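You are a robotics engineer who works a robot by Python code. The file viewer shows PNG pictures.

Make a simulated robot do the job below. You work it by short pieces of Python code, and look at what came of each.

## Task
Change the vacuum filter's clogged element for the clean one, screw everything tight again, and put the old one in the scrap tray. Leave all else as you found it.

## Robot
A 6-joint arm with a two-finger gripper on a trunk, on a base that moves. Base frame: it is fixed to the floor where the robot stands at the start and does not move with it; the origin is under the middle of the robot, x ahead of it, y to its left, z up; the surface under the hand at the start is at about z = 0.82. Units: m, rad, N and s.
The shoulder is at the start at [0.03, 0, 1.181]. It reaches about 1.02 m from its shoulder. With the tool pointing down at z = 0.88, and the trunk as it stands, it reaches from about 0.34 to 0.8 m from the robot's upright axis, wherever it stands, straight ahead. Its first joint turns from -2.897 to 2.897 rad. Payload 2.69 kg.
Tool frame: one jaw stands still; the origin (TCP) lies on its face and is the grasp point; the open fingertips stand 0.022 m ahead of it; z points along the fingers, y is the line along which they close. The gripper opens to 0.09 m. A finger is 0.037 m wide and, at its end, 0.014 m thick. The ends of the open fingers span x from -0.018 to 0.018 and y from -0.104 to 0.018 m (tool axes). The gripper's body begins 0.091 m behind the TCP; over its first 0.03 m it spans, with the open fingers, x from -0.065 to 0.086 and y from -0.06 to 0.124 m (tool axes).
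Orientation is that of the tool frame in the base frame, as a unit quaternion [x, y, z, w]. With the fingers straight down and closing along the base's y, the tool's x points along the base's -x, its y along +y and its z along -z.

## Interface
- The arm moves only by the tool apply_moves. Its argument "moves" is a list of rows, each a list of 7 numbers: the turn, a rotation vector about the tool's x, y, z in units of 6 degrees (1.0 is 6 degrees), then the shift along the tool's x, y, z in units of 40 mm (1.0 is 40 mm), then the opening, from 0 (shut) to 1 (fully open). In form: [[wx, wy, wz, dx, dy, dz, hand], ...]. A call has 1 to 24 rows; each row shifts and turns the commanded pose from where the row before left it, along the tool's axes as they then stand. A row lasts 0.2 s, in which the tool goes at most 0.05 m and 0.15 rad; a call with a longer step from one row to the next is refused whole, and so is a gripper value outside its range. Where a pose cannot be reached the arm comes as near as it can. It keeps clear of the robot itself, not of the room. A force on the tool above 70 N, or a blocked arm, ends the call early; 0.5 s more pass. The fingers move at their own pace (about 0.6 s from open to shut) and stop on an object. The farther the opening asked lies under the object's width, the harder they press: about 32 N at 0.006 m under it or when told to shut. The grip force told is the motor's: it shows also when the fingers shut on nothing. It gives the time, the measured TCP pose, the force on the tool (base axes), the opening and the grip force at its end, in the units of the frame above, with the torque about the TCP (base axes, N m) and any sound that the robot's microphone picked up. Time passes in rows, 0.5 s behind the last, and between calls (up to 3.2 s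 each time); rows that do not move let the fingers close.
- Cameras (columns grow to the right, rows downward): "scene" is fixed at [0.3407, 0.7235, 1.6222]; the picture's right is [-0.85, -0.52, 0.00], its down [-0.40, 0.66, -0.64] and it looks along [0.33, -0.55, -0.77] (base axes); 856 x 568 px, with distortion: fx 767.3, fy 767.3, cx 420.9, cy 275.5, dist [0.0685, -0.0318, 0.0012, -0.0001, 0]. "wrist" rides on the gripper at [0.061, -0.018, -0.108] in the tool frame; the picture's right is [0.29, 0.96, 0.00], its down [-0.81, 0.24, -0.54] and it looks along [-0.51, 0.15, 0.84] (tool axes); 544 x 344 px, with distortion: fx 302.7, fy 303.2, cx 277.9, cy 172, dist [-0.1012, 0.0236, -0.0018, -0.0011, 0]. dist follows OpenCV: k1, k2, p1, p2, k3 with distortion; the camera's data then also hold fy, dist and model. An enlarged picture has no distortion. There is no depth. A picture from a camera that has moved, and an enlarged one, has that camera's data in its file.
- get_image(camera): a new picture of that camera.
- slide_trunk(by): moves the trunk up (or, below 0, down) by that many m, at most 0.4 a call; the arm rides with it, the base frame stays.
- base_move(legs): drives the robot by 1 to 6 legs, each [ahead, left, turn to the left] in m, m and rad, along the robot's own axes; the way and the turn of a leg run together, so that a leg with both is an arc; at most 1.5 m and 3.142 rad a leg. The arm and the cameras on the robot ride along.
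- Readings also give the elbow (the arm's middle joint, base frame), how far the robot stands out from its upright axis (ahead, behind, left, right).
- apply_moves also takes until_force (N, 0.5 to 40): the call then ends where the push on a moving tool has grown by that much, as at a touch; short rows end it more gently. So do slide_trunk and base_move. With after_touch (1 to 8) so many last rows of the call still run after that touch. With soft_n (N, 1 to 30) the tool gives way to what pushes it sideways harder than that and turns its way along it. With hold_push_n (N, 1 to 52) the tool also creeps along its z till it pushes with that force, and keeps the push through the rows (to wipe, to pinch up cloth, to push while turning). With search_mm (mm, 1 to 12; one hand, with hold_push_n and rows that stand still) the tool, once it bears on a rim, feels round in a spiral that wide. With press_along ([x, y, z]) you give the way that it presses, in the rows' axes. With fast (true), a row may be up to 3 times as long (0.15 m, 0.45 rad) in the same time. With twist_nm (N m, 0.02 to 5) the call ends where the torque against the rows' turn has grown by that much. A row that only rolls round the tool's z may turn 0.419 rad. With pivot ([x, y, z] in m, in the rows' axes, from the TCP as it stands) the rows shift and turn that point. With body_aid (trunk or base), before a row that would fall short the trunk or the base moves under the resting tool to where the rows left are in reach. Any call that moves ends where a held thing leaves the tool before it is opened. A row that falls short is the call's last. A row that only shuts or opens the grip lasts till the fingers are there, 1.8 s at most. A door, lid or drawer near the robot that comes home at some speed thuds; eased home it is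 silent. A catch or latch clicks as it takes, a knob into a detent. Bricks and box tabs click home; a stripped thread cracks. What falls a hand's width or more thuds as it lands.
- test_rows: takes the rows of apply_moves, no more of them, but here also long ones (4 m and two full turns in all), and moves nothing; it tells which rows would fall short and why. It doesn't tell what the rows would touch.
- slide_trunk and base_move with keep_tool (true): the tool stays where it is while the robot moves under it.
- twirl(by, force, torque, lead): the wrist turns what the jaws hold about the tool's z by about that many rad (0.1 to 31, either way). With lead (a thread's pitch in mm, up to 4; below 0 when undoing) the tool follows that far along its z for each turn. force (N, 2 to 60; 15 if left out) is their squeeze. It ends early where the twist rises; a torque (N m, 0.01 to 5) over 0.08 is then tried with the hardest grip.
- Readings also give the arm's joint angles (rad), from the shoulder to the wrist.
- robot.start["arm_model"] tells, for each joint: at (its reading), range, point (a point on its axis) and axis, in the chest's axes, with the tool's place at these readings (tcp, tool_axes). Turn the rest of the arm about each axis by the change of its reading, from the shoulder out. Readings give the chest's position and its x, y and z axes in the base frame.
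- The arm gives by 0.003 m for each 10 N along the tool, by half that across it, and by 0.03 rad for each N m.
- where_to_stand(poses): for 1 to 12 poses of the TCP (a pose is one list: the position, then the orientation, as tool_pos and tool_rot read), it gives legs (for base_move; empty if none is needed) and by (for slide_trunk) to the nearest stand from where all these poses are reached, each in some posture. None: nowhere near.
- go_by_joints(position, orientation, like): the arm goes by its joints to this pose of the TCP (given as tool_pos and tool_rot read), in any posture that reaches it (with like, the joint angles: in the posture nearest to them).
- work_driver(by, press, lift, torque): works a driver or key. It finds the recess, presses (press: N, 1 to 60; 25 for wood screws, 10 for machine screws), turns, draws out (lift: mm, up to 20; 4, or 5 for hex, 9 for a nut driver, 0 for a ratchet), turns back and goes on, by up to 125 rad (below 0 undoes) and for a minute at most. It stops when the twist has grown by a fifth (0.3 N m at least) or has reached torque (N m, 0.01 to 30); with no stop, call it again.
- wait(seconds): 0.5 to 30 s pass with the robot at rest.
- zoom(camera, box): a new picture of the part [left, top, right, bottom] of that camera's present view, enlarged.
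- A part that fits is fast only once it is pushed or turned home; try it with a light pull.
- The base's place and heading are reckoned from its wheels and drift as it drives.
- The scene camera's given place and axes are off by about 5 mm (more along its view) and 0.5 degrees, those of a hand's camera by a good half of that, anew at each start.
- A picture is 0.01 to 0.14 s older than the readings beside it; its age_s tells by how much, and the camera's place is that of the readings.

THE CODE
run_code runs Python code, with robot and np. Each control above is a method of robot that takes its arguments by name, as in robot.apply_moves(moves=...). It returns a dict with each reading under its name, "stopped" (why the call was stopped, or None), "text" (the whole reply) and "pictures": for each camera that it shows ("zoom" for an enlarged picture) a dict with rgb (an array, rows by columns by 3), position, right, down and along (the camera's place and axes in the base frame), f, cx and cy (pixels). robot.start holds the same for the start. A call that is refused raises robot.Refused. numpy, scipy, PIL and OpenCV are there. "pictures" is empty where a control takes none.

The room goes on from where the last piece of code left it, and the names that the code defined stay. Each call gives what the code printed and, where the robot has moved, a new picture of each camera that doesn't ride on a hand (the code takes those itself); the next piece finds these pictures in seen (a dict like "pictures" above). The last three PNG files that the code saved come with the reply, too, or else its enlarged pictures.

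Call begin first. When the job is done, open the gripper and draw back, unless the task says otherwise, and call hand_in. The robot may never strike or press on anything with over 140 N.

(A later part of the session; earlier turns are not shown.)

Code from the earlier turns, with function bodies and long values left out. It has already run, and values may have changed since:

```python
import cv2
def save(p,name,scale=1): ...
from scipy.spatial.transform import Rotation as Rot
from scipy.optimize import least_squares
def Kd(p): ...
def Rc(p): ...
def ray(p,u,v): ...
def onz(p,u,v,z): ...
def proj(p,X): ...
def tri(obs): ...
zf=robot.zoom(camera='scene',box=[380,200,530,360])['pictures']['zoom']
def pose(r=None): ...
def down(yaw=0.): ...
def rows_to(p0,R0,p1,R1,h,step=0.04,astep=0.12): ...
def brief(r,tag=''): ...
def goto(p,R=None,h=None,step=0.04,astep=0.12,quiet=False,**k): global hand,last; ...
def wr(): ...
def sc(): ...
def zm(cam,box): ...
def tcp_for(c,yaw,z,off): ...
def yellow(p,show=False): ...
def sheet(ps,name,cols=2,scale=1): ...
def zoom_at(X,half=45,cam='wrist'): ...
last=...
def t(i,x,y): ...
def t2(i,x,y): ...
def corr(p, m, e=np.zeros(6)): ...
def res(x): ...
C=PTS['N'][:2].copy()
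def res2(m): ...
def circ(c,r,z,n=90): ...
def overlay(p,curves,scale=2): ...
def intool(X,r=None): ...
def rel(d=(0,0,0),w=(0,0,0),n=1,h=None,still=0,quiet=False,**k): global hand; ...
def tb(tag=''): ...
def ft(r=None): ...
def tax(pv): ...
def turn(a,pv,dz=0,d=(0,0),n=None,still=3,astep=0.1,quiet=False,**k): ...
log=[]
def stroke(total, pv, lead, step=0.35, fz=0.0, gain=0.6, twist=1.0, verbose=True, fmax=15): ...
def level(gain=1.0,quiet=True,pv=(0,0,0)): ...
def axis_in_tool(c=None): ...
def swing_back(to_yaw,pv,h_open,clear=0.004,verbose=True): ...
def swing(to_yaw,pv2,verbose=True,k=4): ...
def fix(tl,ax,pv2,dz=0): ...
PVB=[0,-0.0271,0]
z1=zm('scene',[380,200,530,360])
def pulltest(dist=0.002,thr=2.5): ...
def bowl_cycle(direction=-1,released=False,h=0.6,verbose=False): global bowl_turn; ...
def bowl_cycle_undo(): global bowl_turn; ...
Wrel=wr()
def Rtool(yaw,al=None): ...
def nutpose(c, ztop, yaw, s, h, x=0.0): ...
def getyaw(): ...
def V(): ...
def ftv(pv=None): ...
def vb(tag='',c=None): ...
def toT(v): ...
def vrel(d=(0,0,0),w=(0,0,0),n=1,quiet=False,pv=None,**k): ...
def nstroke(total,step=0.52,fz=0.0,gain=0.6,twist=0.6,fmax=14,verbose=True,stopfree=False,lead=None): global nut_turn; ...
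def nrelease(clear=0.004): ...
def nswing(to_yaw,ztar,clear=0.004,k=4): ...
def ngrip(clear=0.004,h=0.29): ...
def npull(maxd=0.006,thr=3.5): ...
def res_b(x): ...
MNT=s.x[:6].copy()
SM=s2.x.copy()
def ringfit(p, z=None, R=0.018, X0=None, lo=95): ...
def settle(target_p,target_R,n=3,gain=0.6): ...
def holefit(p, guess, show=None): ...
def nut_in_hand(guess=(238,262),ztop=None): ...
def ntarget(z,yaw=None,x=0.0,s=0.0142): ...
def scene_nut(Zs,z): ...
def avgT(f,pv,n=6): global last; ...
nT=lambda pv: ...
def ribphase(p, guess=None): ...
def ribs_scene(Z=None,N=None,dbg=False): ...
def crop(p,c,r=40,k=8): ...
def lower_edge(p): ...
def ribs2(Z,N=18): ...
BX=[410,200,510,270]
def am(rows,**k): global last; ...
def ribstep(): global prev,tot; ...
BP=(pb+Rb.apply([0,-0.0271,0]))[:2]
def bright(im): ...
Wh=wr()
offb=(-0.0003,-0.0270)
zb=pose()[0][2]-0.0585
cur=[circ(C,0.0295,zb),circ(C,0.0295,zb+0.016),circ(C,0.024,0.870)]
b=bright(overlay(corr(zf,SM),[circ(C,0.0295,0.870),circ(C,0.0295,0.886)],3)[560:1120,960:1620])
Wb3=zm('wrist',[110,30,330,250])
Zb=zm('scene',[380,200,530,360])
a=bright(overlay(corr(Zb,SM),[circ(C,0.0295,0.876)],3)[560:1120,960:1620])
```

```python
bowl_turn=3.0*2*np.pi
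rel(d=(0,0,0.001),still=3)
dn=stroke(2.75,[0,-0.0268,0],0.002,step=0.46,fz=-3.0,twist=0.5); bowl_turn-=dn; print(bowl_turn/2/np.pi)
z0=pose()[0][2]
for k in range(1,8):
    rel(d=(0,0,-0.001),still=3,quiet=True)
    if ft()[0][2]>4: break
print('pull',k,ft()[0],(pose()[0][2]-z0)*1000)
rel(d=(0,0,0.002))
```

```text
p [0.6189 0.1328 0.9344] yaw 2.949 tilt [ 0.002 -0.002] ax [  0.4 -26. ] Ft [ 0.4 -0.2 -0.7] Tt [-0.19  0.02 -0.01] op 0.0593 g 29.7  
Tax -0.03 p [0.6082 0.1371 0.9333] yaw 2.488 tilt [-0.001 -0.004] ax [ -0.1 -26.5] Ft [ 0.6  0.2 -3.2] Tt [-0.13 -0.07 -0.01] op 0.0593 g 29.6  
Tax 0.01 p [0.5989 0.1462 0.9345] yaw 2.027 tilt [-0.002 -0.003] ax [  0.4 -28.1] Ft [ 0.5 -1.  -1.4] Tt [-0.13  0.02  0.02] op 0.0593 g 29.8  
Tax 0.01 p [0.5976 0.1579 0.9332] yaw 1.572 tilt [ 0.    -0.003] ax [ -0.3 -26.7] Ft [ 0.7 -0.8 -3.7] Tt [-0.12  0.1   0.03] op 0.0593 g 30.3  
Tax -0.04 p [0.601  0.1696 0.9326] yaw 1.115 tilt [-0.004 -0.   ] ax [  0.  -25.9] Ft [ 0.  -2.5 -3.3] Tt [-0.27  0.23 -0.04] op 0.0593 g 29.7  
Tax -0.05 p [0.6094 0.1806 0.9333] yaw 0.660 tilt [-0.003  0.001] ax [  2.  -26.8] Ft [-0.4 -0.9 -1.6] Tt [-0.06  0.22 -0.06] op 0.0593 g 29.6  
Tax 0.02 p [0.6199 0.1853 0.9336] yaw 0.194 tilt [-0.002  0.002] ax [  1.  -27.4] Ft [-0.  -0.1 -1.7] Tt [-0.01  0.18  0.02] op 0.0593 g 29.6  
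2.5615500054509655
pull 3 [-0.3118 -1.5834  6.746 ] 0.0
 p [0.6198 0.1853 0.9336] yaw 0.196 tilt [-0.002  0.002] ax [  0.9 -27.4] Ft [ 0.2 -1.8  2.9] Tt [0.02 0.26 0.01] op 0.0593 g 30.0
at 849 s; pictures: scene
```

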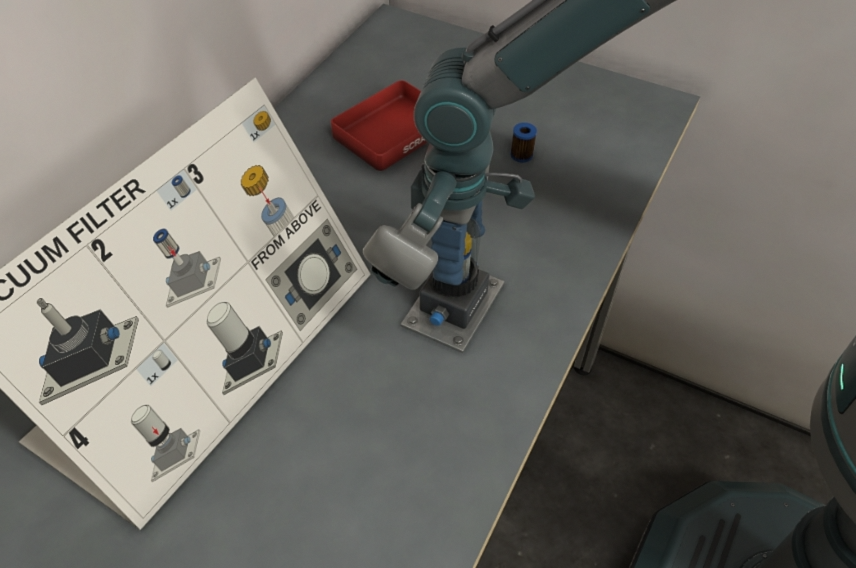

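```python
def bowl_regrip(to_yaw,h=0.55):
    rel(n=2,h=0.82,quiet=True); rel(d=(0,0.004,0),quiet=True)
    tl,ax=swing(to_yaw,[0,-0.0311,0],verbose=False)
    fix(tl,ax,[0,-0.0311,0],dz=pose()[0][2]-(0.9295+bowl_turn/2/np.pi*0.002))
    rel(d=(0,-0.004,0),n=2,h=0.70,quiet=True)
    rel(n=4,h=h)
for i in range(5):
    bowl_regrip(2.95)
    k=len(log)
    dn=stroke(2.75,PVB,0.002,step=0.56,fz=-1.0,twist=0.45,verbose=False); bowl_turn-=dn
    for l in log[k:]: print('   yaw %.2f z %.4f F'%(l[0],l[1][2]),l[2].round(1),'T',l[3].round(2))
    print('left %.2f turns'%(bowl_turn/2/np.pi),last['stopped'])
    if last['stopped']: break
```

```text
p [0.6202 0.1327 0.9338] yaw 2.949 tilt [-0.    -0.002] ax [ -0.9 -25.8] Ft [ 0.6 -2.3 -0.4] Tt [-0.02  0.04  0.01] op 0.0575 g 27.2  
   yaw 2.40 z 0.9340 F [ 0.5 -4.9 -1. ] T [ 0.   -0.03 -0.04]
   yaw 1.85 z 0.9346 F [-0.7 -4.7 -2. ] T [-1.09  0.09  0.02]
   yaw 1.30 z 0.9347 F [-1.4 -3.3 -1.6] T [-0.95  0.32 -0.08]
   yaw 0.76 z 0.9326 F [-2.7 -2.3 -1.5] T [ 0.03 -0.   -0.01]
   yaw 0.20 z 0.9336 F [-1.1 -0.7 -1.2] T [-0.31  0.04  0.04]
left 2.12 turns None
 p [0.6193 0.133  0.9337] yaw 2.947 tilt [-0.    -0.004] ax [ -0.  -25.7] Ft [ 0.1 -1.1 -0.1] Tt [ 0.05 -0.02  0.02] op 0.0585 g 28.4  
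   yaw 2.40 z 0.9321 F [ 1.9 -3.7 -0.3] T [ 0.03 -0.03 -0.03]
   yaw 1.85 z 0.9317 F [-0.9 -4.2 -0.5] T [-0.03 -0.06 -0.06]
   yaw 1.30 z 0.9322 F [-1.2 -4.4 -0.2] T [-0.05 -0.02 -0.03]
   yaw 0.75 z 0.9319 F [-0.4 -2.3 -3.3] T [-0.12 -0.04 -0.03]
   yaw 0.19 z 0.9313 F [-0.3 -2.  -3.7] T [-0.12 -0.07  0.01]
left 1.69 turns None
 p [0.62   0.132  0.9323] yaw 2.951 tilt [ 0.002 -0.002] ax [ -0.8 -26.5] Ft [ 0.  -0.5  0.1] Tt [-0.01  0.01  0.04] op 0.0594 g 32.2  
   yaw 2.40 z 0.9318 F [-0.4 -2.5 -1.2] T [-0.13 -0.14 -0.04]
   yaw 1.85 z 0.9313 F [-0.6 -1.9 -2.5] T [-0.7   0.06  0.05]
   yaw 1.30 z 0.9317 F [-2.5 -0.6 -0.1] T [-0.39  0.27  0.  ]
   yaw 0.75 z 0.9317 F [-1.6  0.1 -1.4] T [-0.09  0.19  0.02]
   yaw 0.20 z 0.9315 F [ 1.3 -0.9 -1.9] T [-0.37  0.08  0.03]
left 1.25 turns None
 p [0.62   0.1325 0.9326] yaw 2.947 tilt [ 0.004 -0.   ] ax [ -0.8 -26.1] Ft [ 0.  -0.6  0.4] Tt [-0.1  -0.01 -0.  ] op 0.0594 g 31.2  
   yaw 2.40 z 0.9327 F [ 0.9 -1.  -1.1] T [0.01 0.   0.05]
   yaw 1.84 z 0.9330 F [ 0.6 -2.4 -1.6] T [-0.05  0.04 -0.04]
   yaw 1.30 z 0.9324 F [-0.5 -3.1 -1.7] T [-0.06  0.07  0.02]
   yaw 0.75 z 0.9322 F [-0.5  0.  -0.1] T [-0.07  0.21  0.08]
   yaw 0.20 z 0.9321 F [ 1.4 -0.4 -2. ] T [-0.27  0.32  0.06]
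left 0.81 turns None
 p [0.6193 0.1325 0.9326] yaw 2.947 tilt [-0.002  0.   ] ax [ -0.1 -26.2] Ft [ 0.6 -2.8 -0.5] Tt [0.05 0.04 0.01] op 0.0572 g 26.8  
   yaw 2.40 z 0.9312 F [-0.9 -3.8 -0.2] T [-0.   -0.06 -0.03]
   yaw 1.85 z 0.9327 F [-0.2 -3.5 -0.1] T [-0.02  0.01 -0.05]
   yaw 1.30 z 0.9321 F [-2.3 -2.3  0. ] T [-0.    0.02 -0.03]
   yaw 0.75 z 0.9308 F [-1.1 -2.9 -0.3] T [-0.06 -0.01 -0.02]
   yaw 0.20 z 0.9302 F [-1.6 -2.5 -3.5] T [-0.08  0.   -0.03]
left 0.37 turns None
at 941 s; pictures: scene
```

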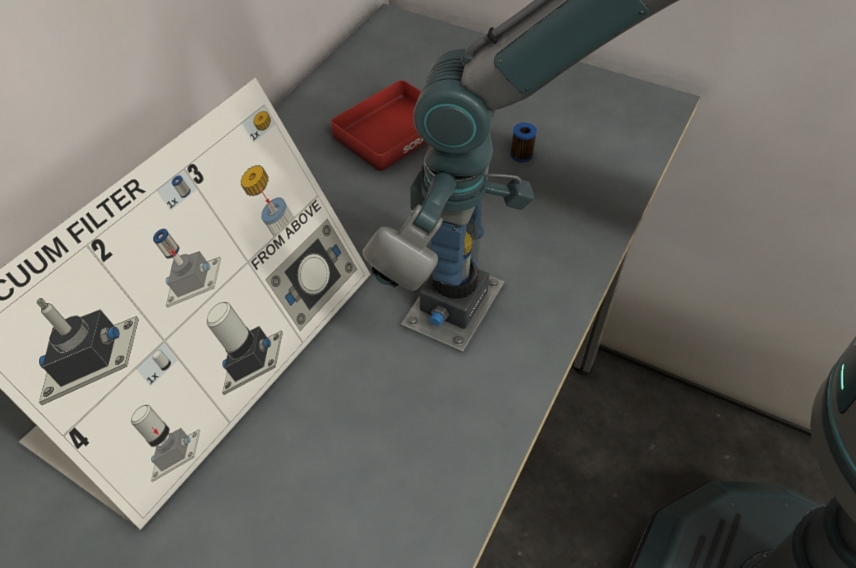

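```python
bowl_regrip(2.95)
dn=stroke(1.3,PVB,0.002,step=0.45,fz=-1.0,twist=0.3); bowl_turn-=dn
bowl_regrip(2.9,h=0.4)
ims=[zm('wrist',[170,25,310,110])]; blog=[]
for i in range(16):
    dn=stroke(0.10,PVB,0.002,step=0.11,fz=-1.0,twist=0.5,verbose=False); bowl_turn-=dn
    stp=last['stopped']; T1=tax(PVB)[2]; T=avgT(tax,PVB,2)
    print('left %.2f rad T %.2f'%(bowl_turn,T1),T.round(2),'F',ft()[0].round(1),last['opening'],stp)
    ims.append(zm('wrist',[170,25,310,110]))
    if stp or min(T1,T[2])<-0.5: break
sheet([bright(cv2.resize(i['rgb'],None,fx=.66,fy=.66)) for i in ims],'a.png',4)
```

```text
p [0.6197 0.1331 0.9311] yaw 2.949 tilt [ 0. -0.] ax [ -0.3 -25.5] Ft [-0.4 -2.  -1. ] Tt [-0.05  0.01  0.04] op 0.059 g 29.5  
Tax -0.00 p [0.609  0.1358 0.9294] yaw 2.513 tilt [ 0.001 -0.003] ax [ -0.8 -27.1] Ft [-0.3 -1.6 -0.9] Tt [ 0.03  0.   -0.01] op 0.0584 g 30.4  
Tax 0.05 p [0.6015 0.1464 0.9307] yaw 2.084 tilt [-0.002 -0.003] ax [  0.9 -25.6] Ft [-0.3 -3.8 -2.2] Tt [ 0.09 -0.    0.04] op 0.0584 g 29.7  
Tax -0.02 p [0.5993 0.1543 0.9307] yaw 1.649 tilt [-0.007 -0.002] ax [ -2.  -25.2] Ft [-0.3 -3.3 -2.3] Tt [-0.59  0.18 -0.03] op 0.0584 g 29.2  
 p [0.6178 0.1315 0.9296] yaw 2.903 tilt [ 0.004 -0.002] ax [ -0.  -27.5] Ft [ 0.3 -1.8 -0.4] Tt [-0.02  0.03 -0.07] op 0.0591 g 32.3  
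left 0.95 rad T -0.03 [ 0.02 -0.02 -0.04] F [ 0.5 -2.7 -1. ] 0.0591 None
left 0.85 rad T -0.07 [ 0.01  0.02 -0.05] F [ 1.5 -2.3 -0.1] 0.0591 None
left 0.75 rad T -0.00 [-0.12  0.24 -0.  ] F [-0.9 -3.1 -0.1] 0.0591 None
left 0.65 rad T -0.06 [ 0.01 -0.    0.  ] F [ 0.8 -2.3 -0.7] 0.0591 None
left 0.55 rad T 0.02 [-0.    0.01 -0.03] F [ 1.3 -1.3 -1.4] 0.0591 None
left 0.45 rad T -0.10 [ 0.01  0.01 -0.12] F [ 2.3 -1.3 -0.8] 0.0591 None
left 0.35 rad T -0.13 [-0.01 -0.01 -0.12] F [-0.4  0.8 -1.4] 0.0591 None
left 0.25 rad T -0.24 [-0.01 -0.01 -0.23] F [ 0.8 -3.  -0.8] 0.0591 None
left 0.16 rad T -0.31 [ 0.02 -0.04 -0.31] F [-1.2  1.6 -1.8] 0.0591 None
left 0.06 rad T -0.30 [-0.37  0.02 -0.37] F [ 0.9 -1.8 -1.2] 0.0591 None
left 0.04 rad T 0.14 [-0.05 -0.01  0.18] F [ 3.3  0.1 -1.3] 0.0591 stopped in row 2: the torque grew by the amount asked; the commanded pose is now the measured one
at 985 s; pictures: scene, a.png
```

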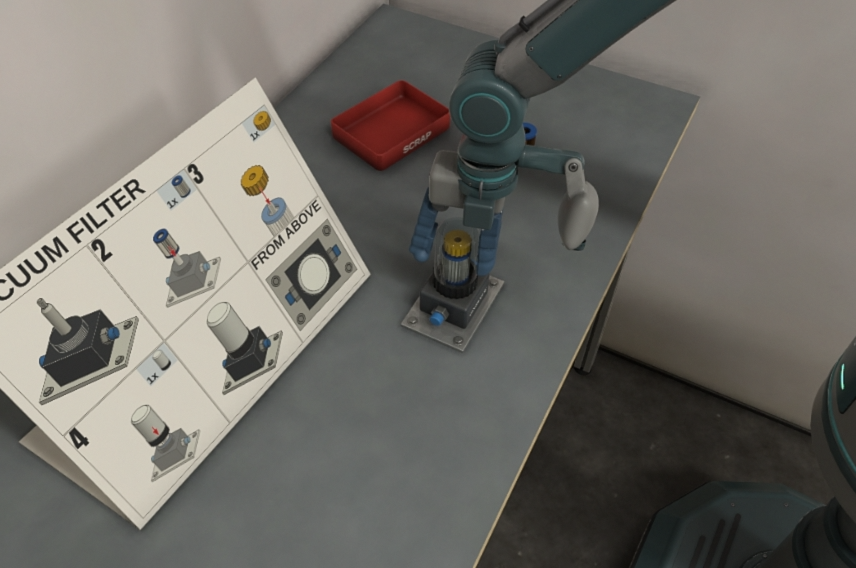

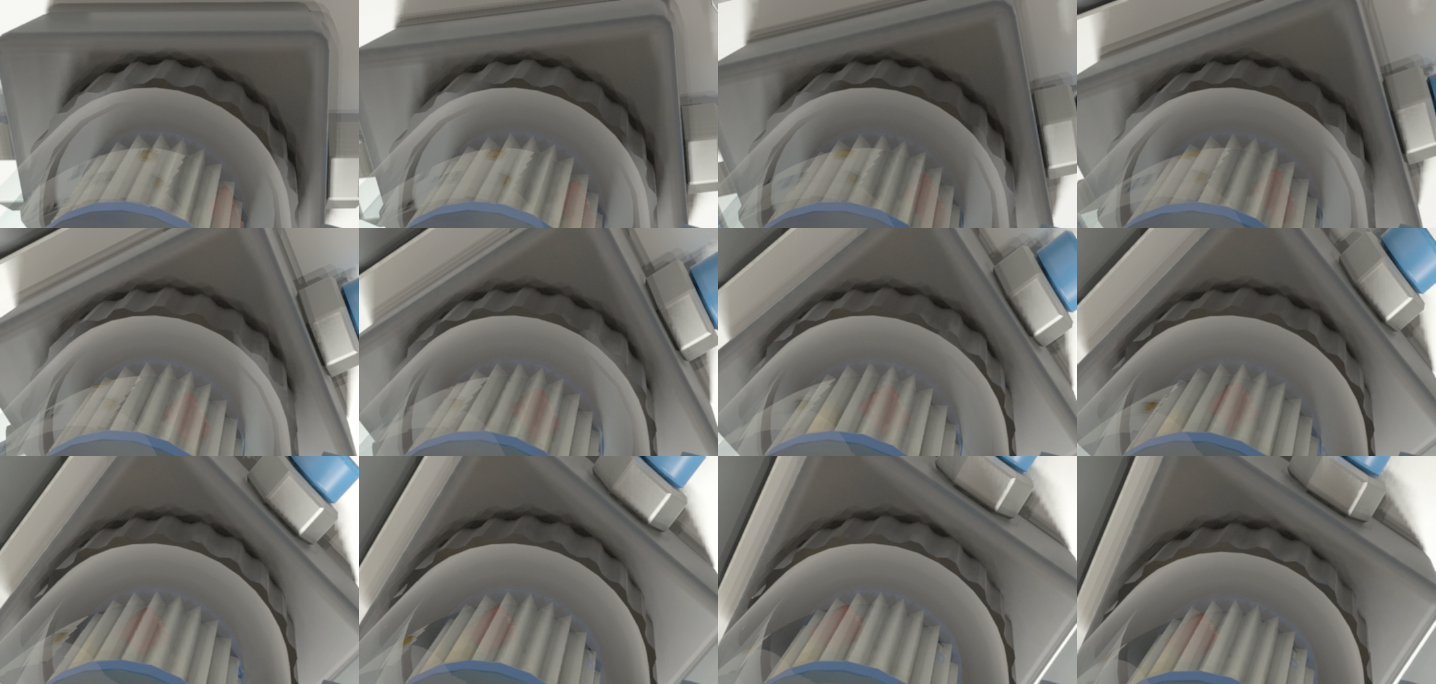

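```python
def collar(Z,N=24,dbg=False):
    q=corr(Z,SM); a0=np.arctan2(0.7235-C[1],0.3407-C[0]); aa=np.linspace(-0.9,0.9,240)
    g=Z['rgb'].astype(np.float32).mean(2); prof=0
    for z in np.linspace(0.873,0.884,12):
        uv=proj(q,np.c_[C[0]+0.029*np.cos(aa+a0),C[1]+0.029*np.sin(aa+a0),z+0*aa]).astype(np.float32)
        prof=prof+cv2.remap(g,uv[None,:,0],uv[None,:,1],cv2.INTER_LINEAR)[0]/12
    prof=(prof-np.polyval(np.polyfit(aa,prof,4),aa))*np.hanning(240)
    if dbg: print({n:round(float(abs((prof*np.exp(1j*n*aa)).mean())),2) for n in range(18,30)})
    return round(float(np.angle((prof*np.exp(1j*N*aa)).sum())/N),3)
BZ=[380,200,530,360]
print('start',collar(zf,dbg=True),'now',collar(zm('scene',BZ),dbg=True))
bowl_regrip(2.25,h=0.4); print(collar(zm('scene',BZ)))
for i in range(5):
    y0=getyaw()
    turn(0.025,PVB,n=2,still=0,twist_nm=0.6,quiet=True); stp=last['stopped']; T1=tax(PVB)[2]; T=avgT(tax,PVB,2)
    print('hand %.3f'%(getyaw()-y0),'collar',collar(zm('scene',BZ)),'T %.2f'%T1,T.round(2),'F',ft()[0].round(1),last['opening'],stp)
    if stp or min(T1,T[2])<-0.6: break
z5=zm('scene',BZ)
save({'rgb':bright(np.hstack([zf['rgb'][200:400,320:560],z5['rgb'][200:400,320:560]]))},'a.png',3)
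```

```text
{18: 0.05, 19: 0.13, 20: 0.23, 21: 0.33, 22: 0.42, 23: 0.48, 24: 0.49, 25: 0.46, 26: 0.39, 27: 0.31, 28: 0.22, 29: 0.14}
{18: 0.03, 19: 0.12, 20: 0.23, 21: 0.35, 22: 0.44, 23: 0.5, 24: 0.5, 25: 0.46, 26: 0.39, 27: 0.3, 28: 0.21, 29: 0.12}
start -0.076 now -0.081
 p [0.6046 0.1419 0.9297] yaw 2.250 tilt [ 0.005 -0.004] ax [ -0.3 -25.5] Ft [ 0.5 -1.8 -0.7] Tt [-0.07  0.04  0.04] op 0.0588 g 32.0  
-0.081
hand -0.006 collar -0.087 T -0.37 [-0.13  0.22 -0.34] F [ 2.6 -4.3  0.3] 0.0588 None
hand -0.031 collar -0.117 T -0.39 [-0.08  0.28 -0.35] F [ 1.4 -2.2 -1.2] 0.0588 None
hand -0.030 collar -0.118 T -0.42 [ 0.06  0.04 -0.36] F [ 3.6 -4.  -1.3] 0.0582 None
hand -0.024 collar -0.117 T -0.40 [-0.5  -0.1  -0.29] F [ 3.7 -7.1 -1.6] 0.0578 None
hand -0.023 collar -0.118 T -0.70 [-0.41 -0.04 -0.52] F [ 5.4 -6.5 -1. ] 0.0573 None
at 1000 s; pictures: scene, a.png
```

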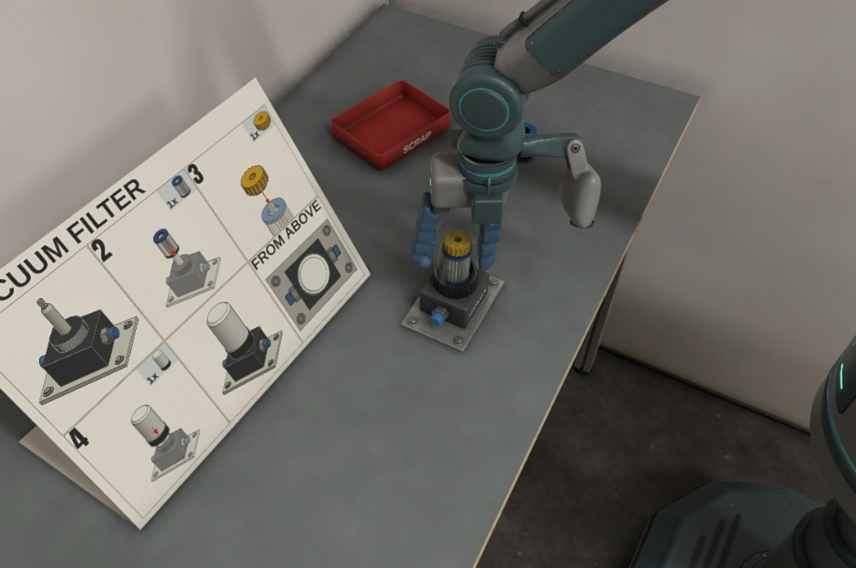

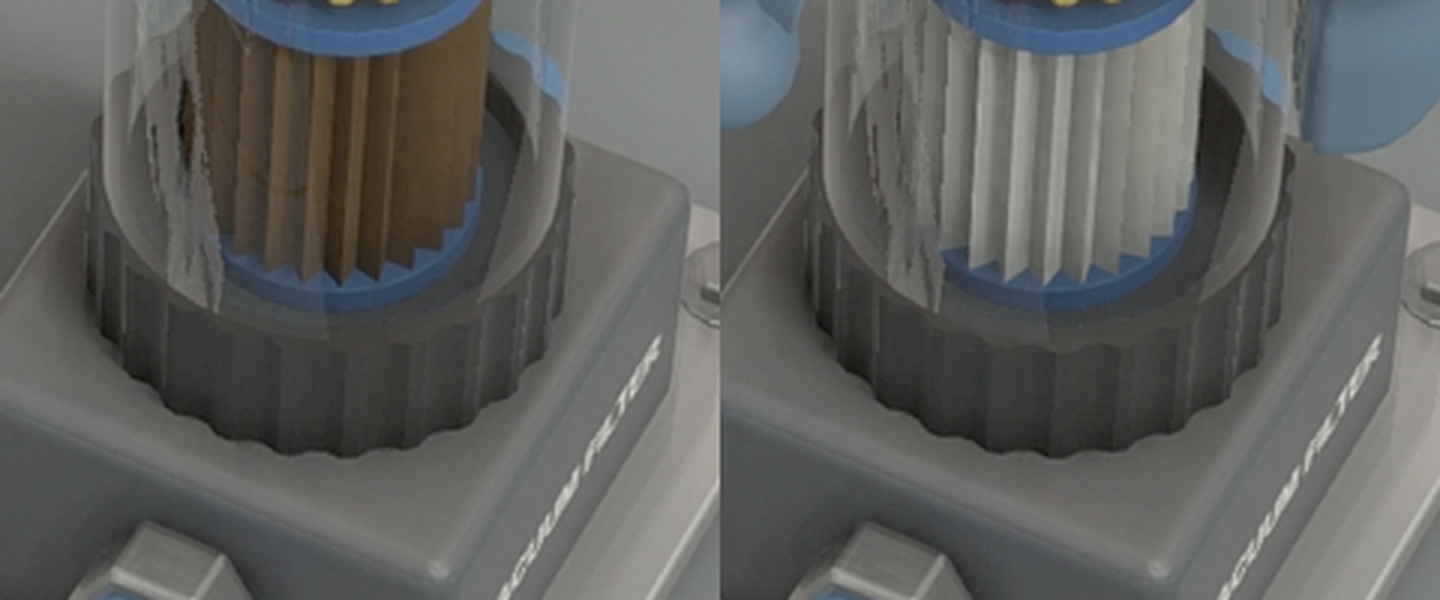

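```python
rel(n=2,h=0.85,quiet=True); rel(d=(0,0.005,0))
rel(d=(0,0,-0.11),n=6)
goto([0.5075,0.0738,1.0531],down(0),h=1.0,step=0.03)
Zs=[zm('scene',BZ) for i in range(4)]
print('collar',collar(Zs[0]),'ribs',ribs2(Zs[0]))
from scipy.ndimage import shift as ndshift, gaussian_filter
def reg(A,B,box,ch=0):
    x0,y0,x1,y1=box
    a=gaussian_filter(A['rgb'][...,ch].astype(float),0.8)[y0-6:y1+6,x0-6:x1+6]; b=gaussian_filter(B['rgb'][...,ch].astype(float),0.8)[y0-6:y1+6,x0-6:x1+6]
    f=least_squares(lambda x:(ndshift(a,(x[1],x[0]),order=3,mode='nearest')*x[2]+x[3]-b)[6:-6,6:-6].ravel(),[0,0,1,0],diff_step=None,x_scale=[1,1,1,50])
    return f.x[:2].round(3),round(float(np.std(f.fun)),2)
for Z in Zs+[z1]:
    print('bore',reg(zf,Z,(420,127,456,156)),'bolt',reg(zf,Z,(420,480,460,515)),'bolt2',reg(zf,Z,(258,412,298,446)))
q=corr(zf,SM); print('px per mm',proj(q,[C[0],C[1],0.9465])-proj(q,[C[0],C[1],0.9475]))
q=corr(zm('scene',BX),SM); print('px per turn BX',proj(q,[C[0],C[1],0.9485])-proj(q,[C[0],C[1],0.94975]))
save({'rgb':np.hstack([zf['rgb'][50:370,330:540],Zs[0]['rgb'][50:370,330:540]])},'a.png',3)
```

```text
 p [0.5961 0.1418 0.9299] yaw 2.128 tilt [ 0.003 -0.002] ax [  1.  -32.6] Ft [0.4 0.8 0.6] Tt [ 0.01  0.03 -0.02] op 0.0761 g 0.0  
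 p [0.5959 0.1427 1.039 ] yaw 2.128 tilt [ 0.003 -0.002] ax [  1.8 -32.3] Ft [ 0.2 -0.1  0.3] Tt [-0.05  0.04  0.03] op 0.0761 g 0.1  
 p [0.5079 0.0712 1.0542] yaw -0.002 z [-0.004  0.006 -1.   ] F [-0.6, 0.6, -1.0] T [0.02, 0.01, 0.0] op 0.0901 g 0.0 stop: None
collar -0.119 ribs 0.034
bore (array([-0.068,  0.159]), 0.89) bolt (array([ 0.005, -0.009]), 0.61) bolt2 (array([0.004, 0.002]), 0.51)
bore (array([-0.06 ,  0.162]), 0.86) bolt (array([ 0.007, -0.005]), 0.57) bolt2 (array([ 0.003, -0.   ]), 0.51)
bore (array([-0.068,  0.161]), 0.89) bolt (array([ 0.008, -0.006]), 0.56) bolt2 (array([-0.004,  0.007]), 0.51)
bore (array([-0.064,  0.159]), 0.89) bolt (array([ 0.003, -0.008]), 0.57) bolt2 (array([-0.001,  0.008]), 0.52)
bore (array([ 0.25 , -0.243]), 8.04) bolt (array([0.01 , 0.035]), 2.28) bolt2 (array([-0.013,  0.027]), 0.82)
px per mm [[-0.1358  1.9967]]
px per turn BX [[-0.3889  5.7185]]
at 1007 s; pictures: scene, a.png
```

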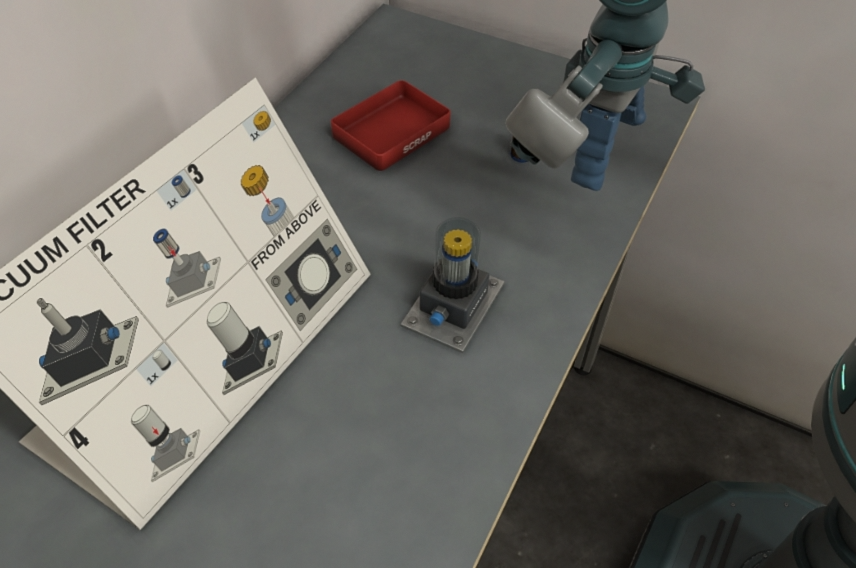

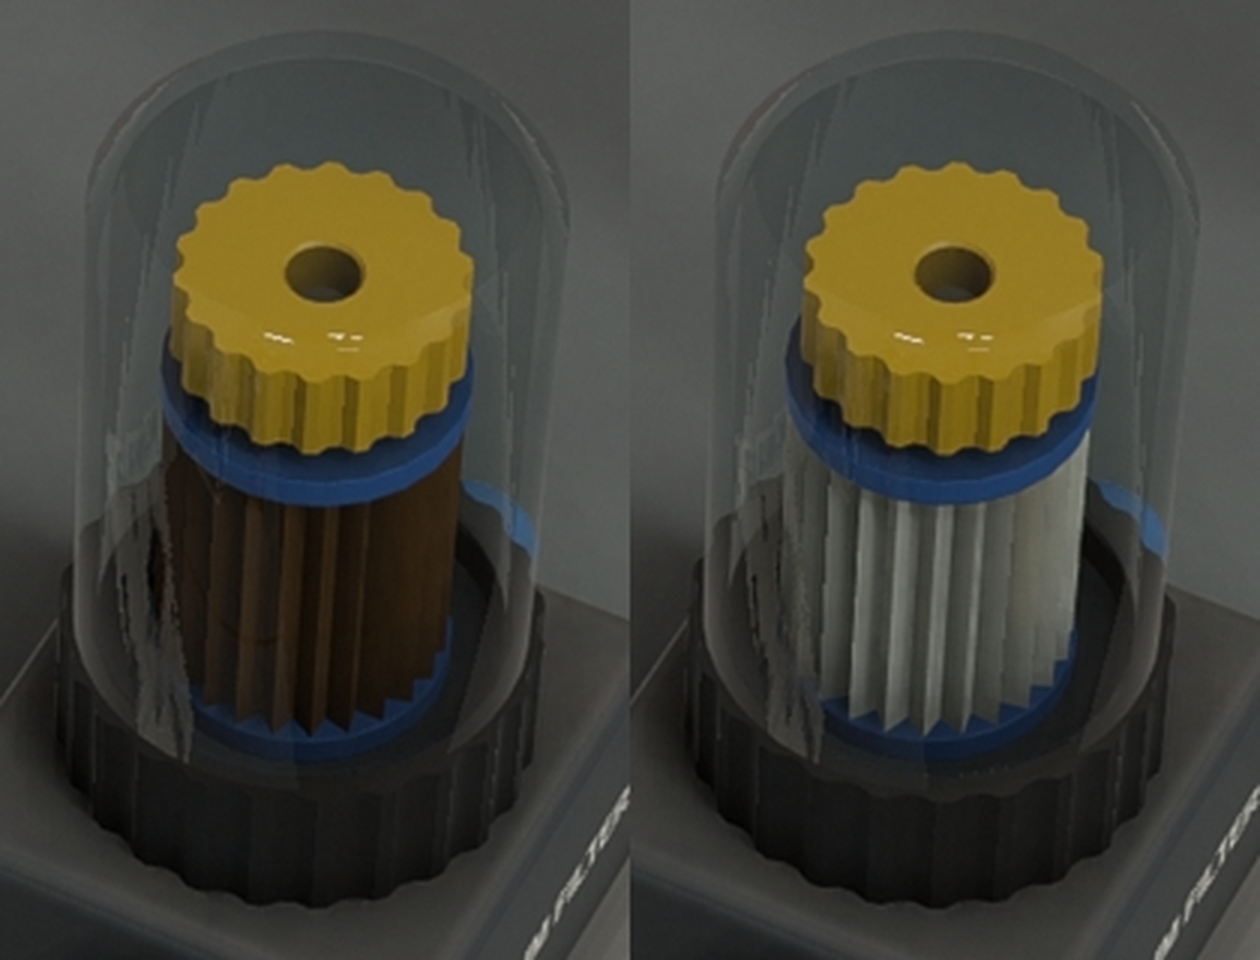

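```python
Zt=zm('scene',[320,65,470,180]); save(Zt,'a.png',1.5)
goto([0.66,-0.08,1.0],down(0),step=0.03)
Wt=wr(); save(Wt,'b.png',2)
print(last['robot x, y, heading'],last['stands out'])
```

```text
p [ 0.6613 -0.0786  0.9997] yaw 0.002 z [-0.004 -0.002 -1.   ] F [0.0, -0.2, 0.9] T [0.03, 0.0, -0.05] op 0.0901 g 0.1 stop: None
[0.0019, -0.0009, -0.001] [0.737, 0.27, 0.27, 0.27]
at 1010 s; pictures: scene, a.png, b.png
```

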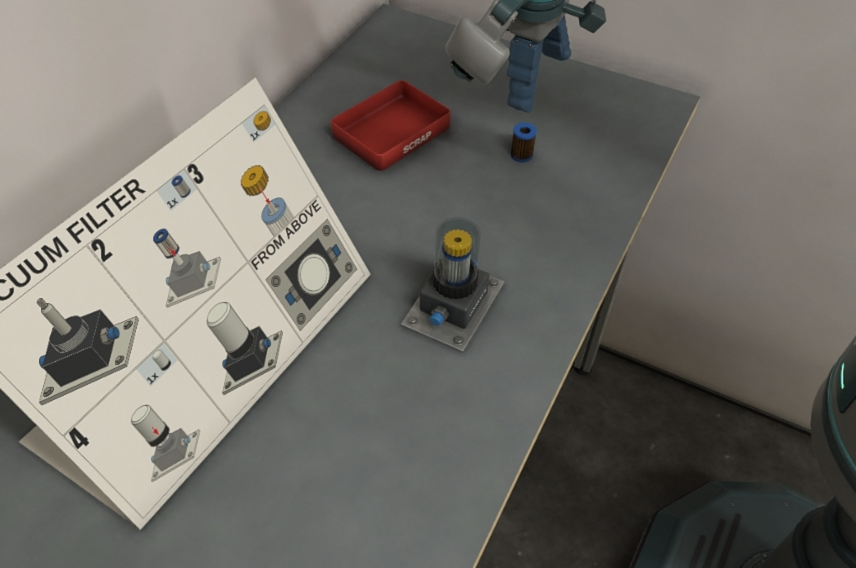

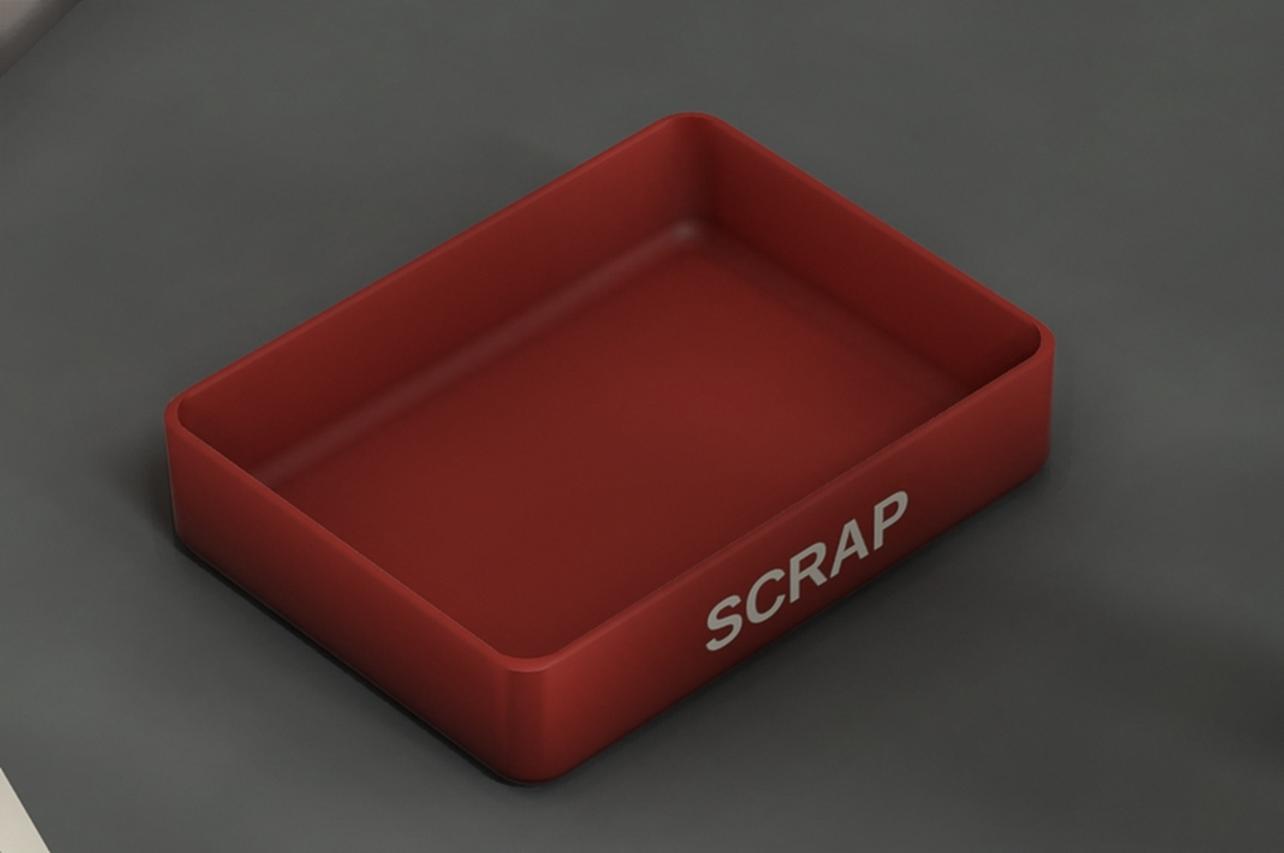

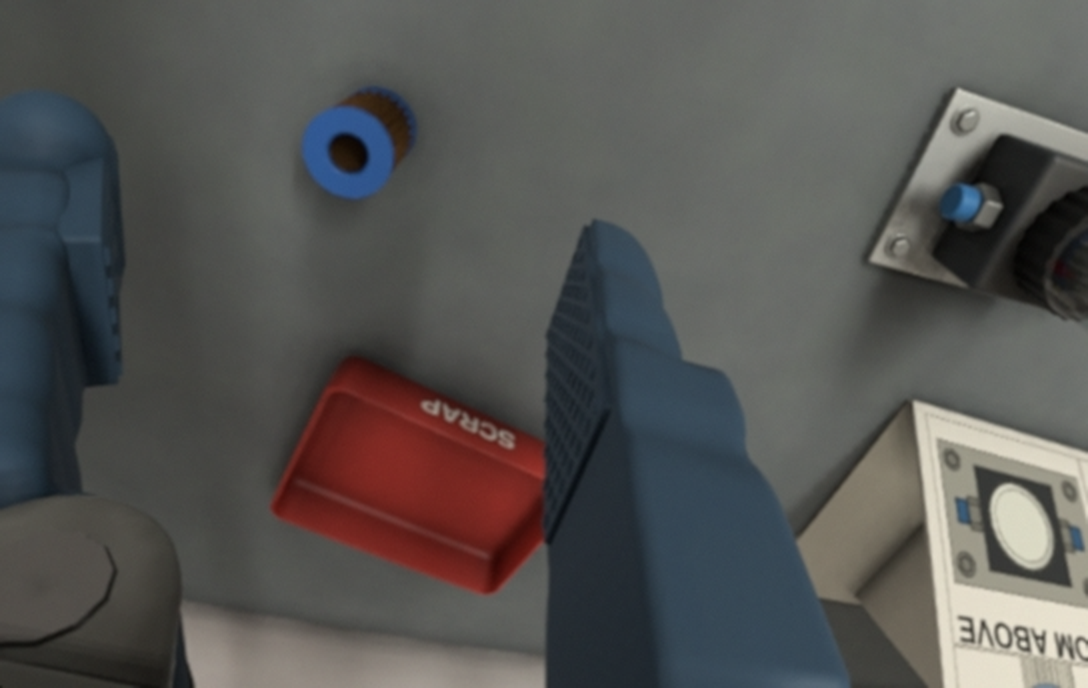

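```python
q=corr(Zt,SM)
bot=onz(q,530/1.5,785/1.5,0.822); o,r_=ray(q,525/1.5,672/1.5); tt=((bot-o)[:2]@r_[:2])/(r_[:2]@r_[:2]); rim=(o+tt*r_); print(bot,rim)
TC=np.array([onz(q,u/1.5,v/1.5,rim[2]) for u,v in [(160,412),(693,104),(1062,335),(525,680)]]); print(TC,TC.mean(0))
qw=corr(Wt,MNT); print([onz(qw,u/2,v/2,rim[2]) for u,v in [(270,512),(490,597),(330,385)]])
OP=onz(qw,348/2-.25,153/2-.25,0.872)[:2]; print('old',OP)
def Rlean(b,yaw=0): return down(yaw)*Rot.from_euler('y',-b)
for b in [0,15,25,30,35]:
    R=Rlean(np.radians(b),-0.1)
    for x in [0.865,0.885]:
        p0,R0=pose()
        ps=[np.array([x,-0.07,0.94]),np.array([x,-0.07,0.865])]
        rows=rows_to(p0,R0,ps[0],R,1.0,step=1,astep=1)+rows_to(ps[0],R,ps[1],R,1.0,step=1,astep=1)
        print(b,x,R.as_matrix()[:,2].round(2),robot.test_rows(moves=rows)['text'][:230])
```

```text
[ 0.8521 -0.0068  0.822 ] [ 0.8521 -0.0068  0.8528]
[[ 0.9643 -0.0347  0.8528]
 [ 0.9273 -0.188   0.8528]
 [ 0.8148 -0.1606  0.8528]
 [ 0.8508 -0.0047  0.8528]] [ 0.8893 -0.097   0.8528]
[array([ 0.9239, -0.1845,  0.8528]), array([ 0.9651, -0.0326,  0.8528]), array([ 0.8125, -0.1569,  0.8528])]
old [ 0.6813 -0.1583]
0 0.865 [ 0.  0. -1.] would fall short: row 1, 2 (row 1: the arm is stretched; short by 0.055 m and 0.017 rad; no clear posture reaches the last pose from here; it does with the base 0.2 m ahead and 0.0 to the left; it does with the tool turned by [-0.
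0 0.885 [ 0.  0. -1.] would fall short: row 1, 2 (row 1: the arm is stretched; short by 0.074 m and 0.035 rad; no clear posture reaches the last pose from here; it does with the base 0.2 m ahead and 0.0 to the left; with body_aid the robot looks for a 
15 0.865 [ 0.26 -0.03 -0.97] every row is in reach
15 0.885 [ 0.26 -0.03 -0.97] would fall short: row 1, 2 (row 1: the arm is stretched; short by 0.012 m and 0.017 rad; no clear posture reaches the last pose from here; it does with the base 0.1 m ahead and 0.0 to the left; it does with the tool turned by [-0.
25 0.865 [ 0.42 -0.04 -0.91] every row is in reach
25 0.885 [ 0.42 -0.04 -0.91] every row is in reach
30 0.865 [ 0.5  -0.05 -0.87] every row is in reach
30 0.885 [ 0.5  -0.05 -0.87] every row is in reach
35 0.865 [ 0.57 -0.06 -0.82] every row is in reach
35 0.885 [ 0.57 -0.06 -0.82] every row is in reach
at 1010 s; pictures: scene
```

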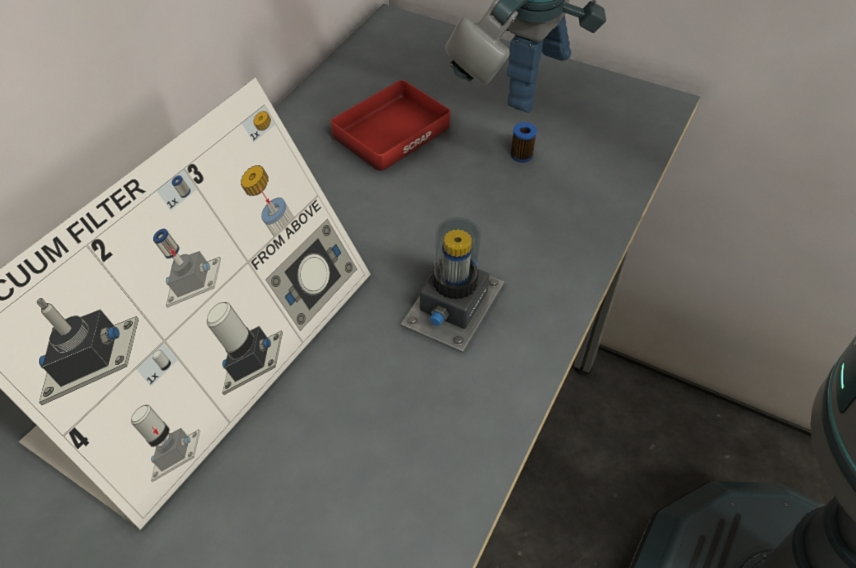

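```python
YO=-0.2; RO=Rlean(np.radians(25),YO)
def opose(c,z,s): return np.array([c[0],c[1],z])-RO.apply([0,-s,0.005])
goto(opose(OP,0.93,0.024),RO,h=0.58,step=0.025,astep=0.08)
goto(opose(OP,0.895,0.024),RO,step=0.015)
Wo=zoom_at([OP[0],OP[1],0.872],70)[0]
x,_=ringfit(Wo,0.872,lo=70); print(x,_,OP)
save({'rgb':overlay(corr(Wo,MNT),[circ(OP,0.0177,0.872),circ(OP,0.0177,0.822)])},'a.png')
goto(opose(OP,0.852,0.0235),RO,step=0.005,until_force=3)
Wo2=zm('wrist',[130,50,370,230])
save({'rgb':overlay(corr(Wo2,MNT),[circ(OP,0.0177,0.872),circ(OP,0.0177,0.822)])},'b.png')
print(intool([OP[0],OP[1],0.852]))
```

```text
p [ 0.6845 -0.1339  0.9346] yaw -0.199 z [ 0.4157 -0.0827 -0.9057] F [-0.2, -0.5, 0.4] T [0.02, 0.03, -0.01] op 0.0518 g 0.0 stop: None
 p [ 0.6839 -0.1337  0.8992] yaw -0.197 z [ 0.4154 -0.0822 -0.9059] F [0.1, -0.6, -0.2] T [0.0, 0.0, 0.01] op 0.0518 g 0.0 stop: None
[ 0.6777 -0.158   0.0184] 0.0005941553955767031 [ 0.6813 -0.1583]
 p [ 0.683  -0.1358  0.8564] yaw -0.205 z [ 0.4151 -0.0859 -0.9057] F [0.0, -0.8, 0.2] T [-0.02, 0.0, -0.01] op 0.0518 g 0.1 stop: None
[-0.0007 -0.0223  0.0052]
at 1015 s; pictures: scene, a.png, b.png
```

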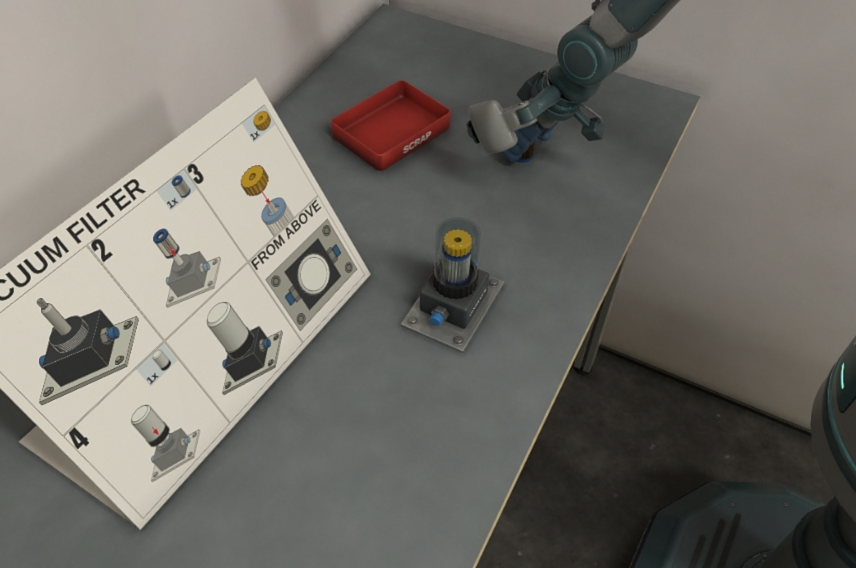

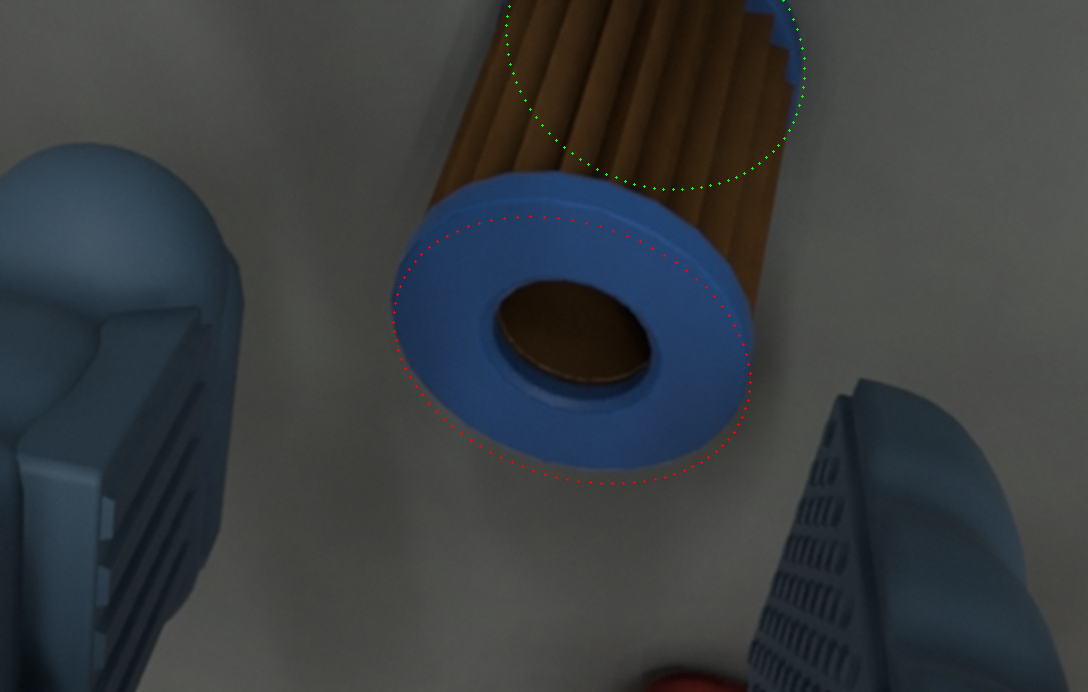

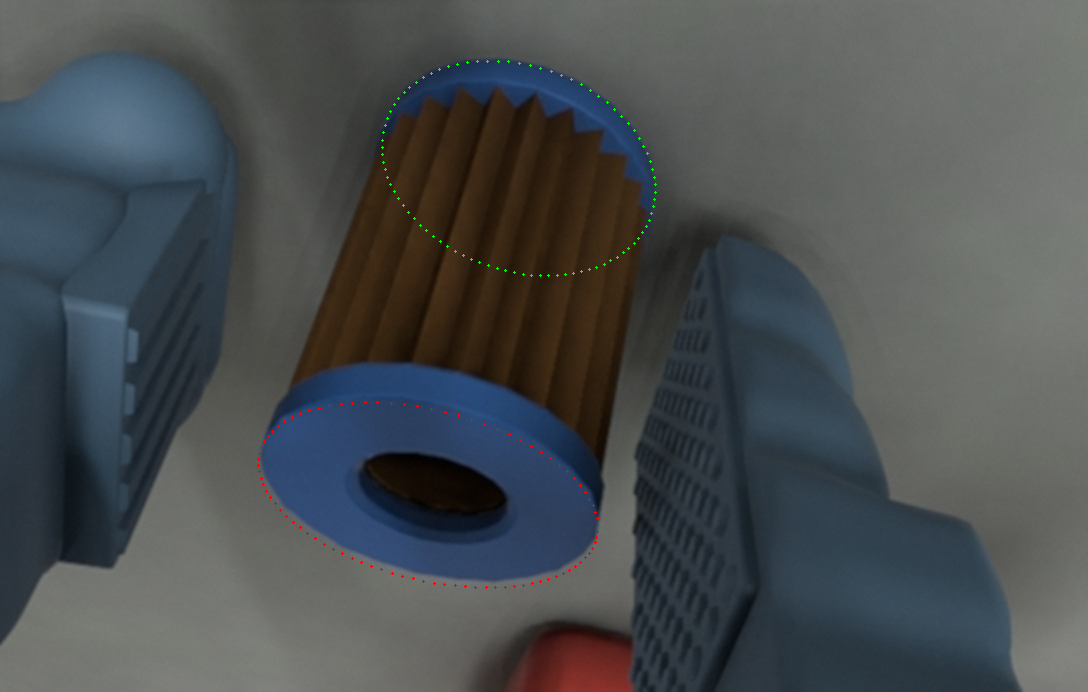

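```python
rel(d=(0,-0.0037,0),n=4,h=0.48,still=1)
for h in [0.44,0.40,0.345]:
    rel(n=3,h=h)
    if last['grasp_force']>12: break
Wo3=zm('wrist',[130,50,370,230]); zg=pose()[0][2]
goto(pose()[0]+[0,0,0.015],RO,step=0.005)
goto(pose()[0]+[0,0,0.07],RO,step=0.02)
TP=np.array([0.884,-0.088])
if 0.032<last['opening']<0.038:
    goto(opose(TP,0.93,0.0175),RO,step=0.02)
Wo4=zm('wrist',[130,50,370,230])
sheet([Wo3,Wo4],'a.png',2,1.3)
save(zm('scene',[310,20,530,190]),'b.png')
```

```text
p [ 0.6825 -0.1388  0.8571] yaw -0.208 tilt [ 0.413 -0.088] ax [107.  278.6] Ft [0.3 0.7 0.4] Tt [-0.   -0.02  0.  ] op 0.043 g 0.1  
 p [ 0.6821 -0.1388  0.8566] yaw -0.208 tilt [ 0.411 -0.088] ax [106.7 278.7] Ft [0. 0. 0.] Tt [ 0.01 -0.    0.  ] op 0.0399 g 0.1  
 p [ 0.6827 -0.1383  0.8572] yaw -0.208 tilt [ 0.411 -0.088] ax [107.2 278.1] Ft [0.2 0.2 0.2] Tt [-0.01 -0.   -0.05] op 0.036 g 0.1  
 p [ 0.6825 -0.1392  0.8571] yaw -0.205 tilt [ 0.413 -0.091] ax [105.7 279.4] Ft [-0.3 -0.1 -0.1] Tt [ 0.01 -0.   -0.03] op 0.0346 g 18.2  
 p [ 0.6835 -0.1393  0.8717] yaw -0.197 z [ 0.4124 -0.0765 -0.9078] F [-0.1, 0.9, -1.1] T [0.02, 0.05, -0.04] op 0.0346 g 18.0 stop: None
 p [ 0.6818 -0.1386  0.9418] yaw -0.199 z [ 0.419 -0.085 -0.904] F [0.8, 0.5, 0.2] T [0.0, -0.04, 0.0] op 0.0346 g 18.1 stop: None
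 p [ 0.8875 -0.0714  0.9346] yaw -0.201 z [ 0.4153 -0.0851 -0.9057] F [-0.7, 0.0, 0.8] T [0.0, 0.0, 0.02] op 0.0346 g 17.9 stop: None
at 1025 s; pictures: scene, a.png, b.png
```

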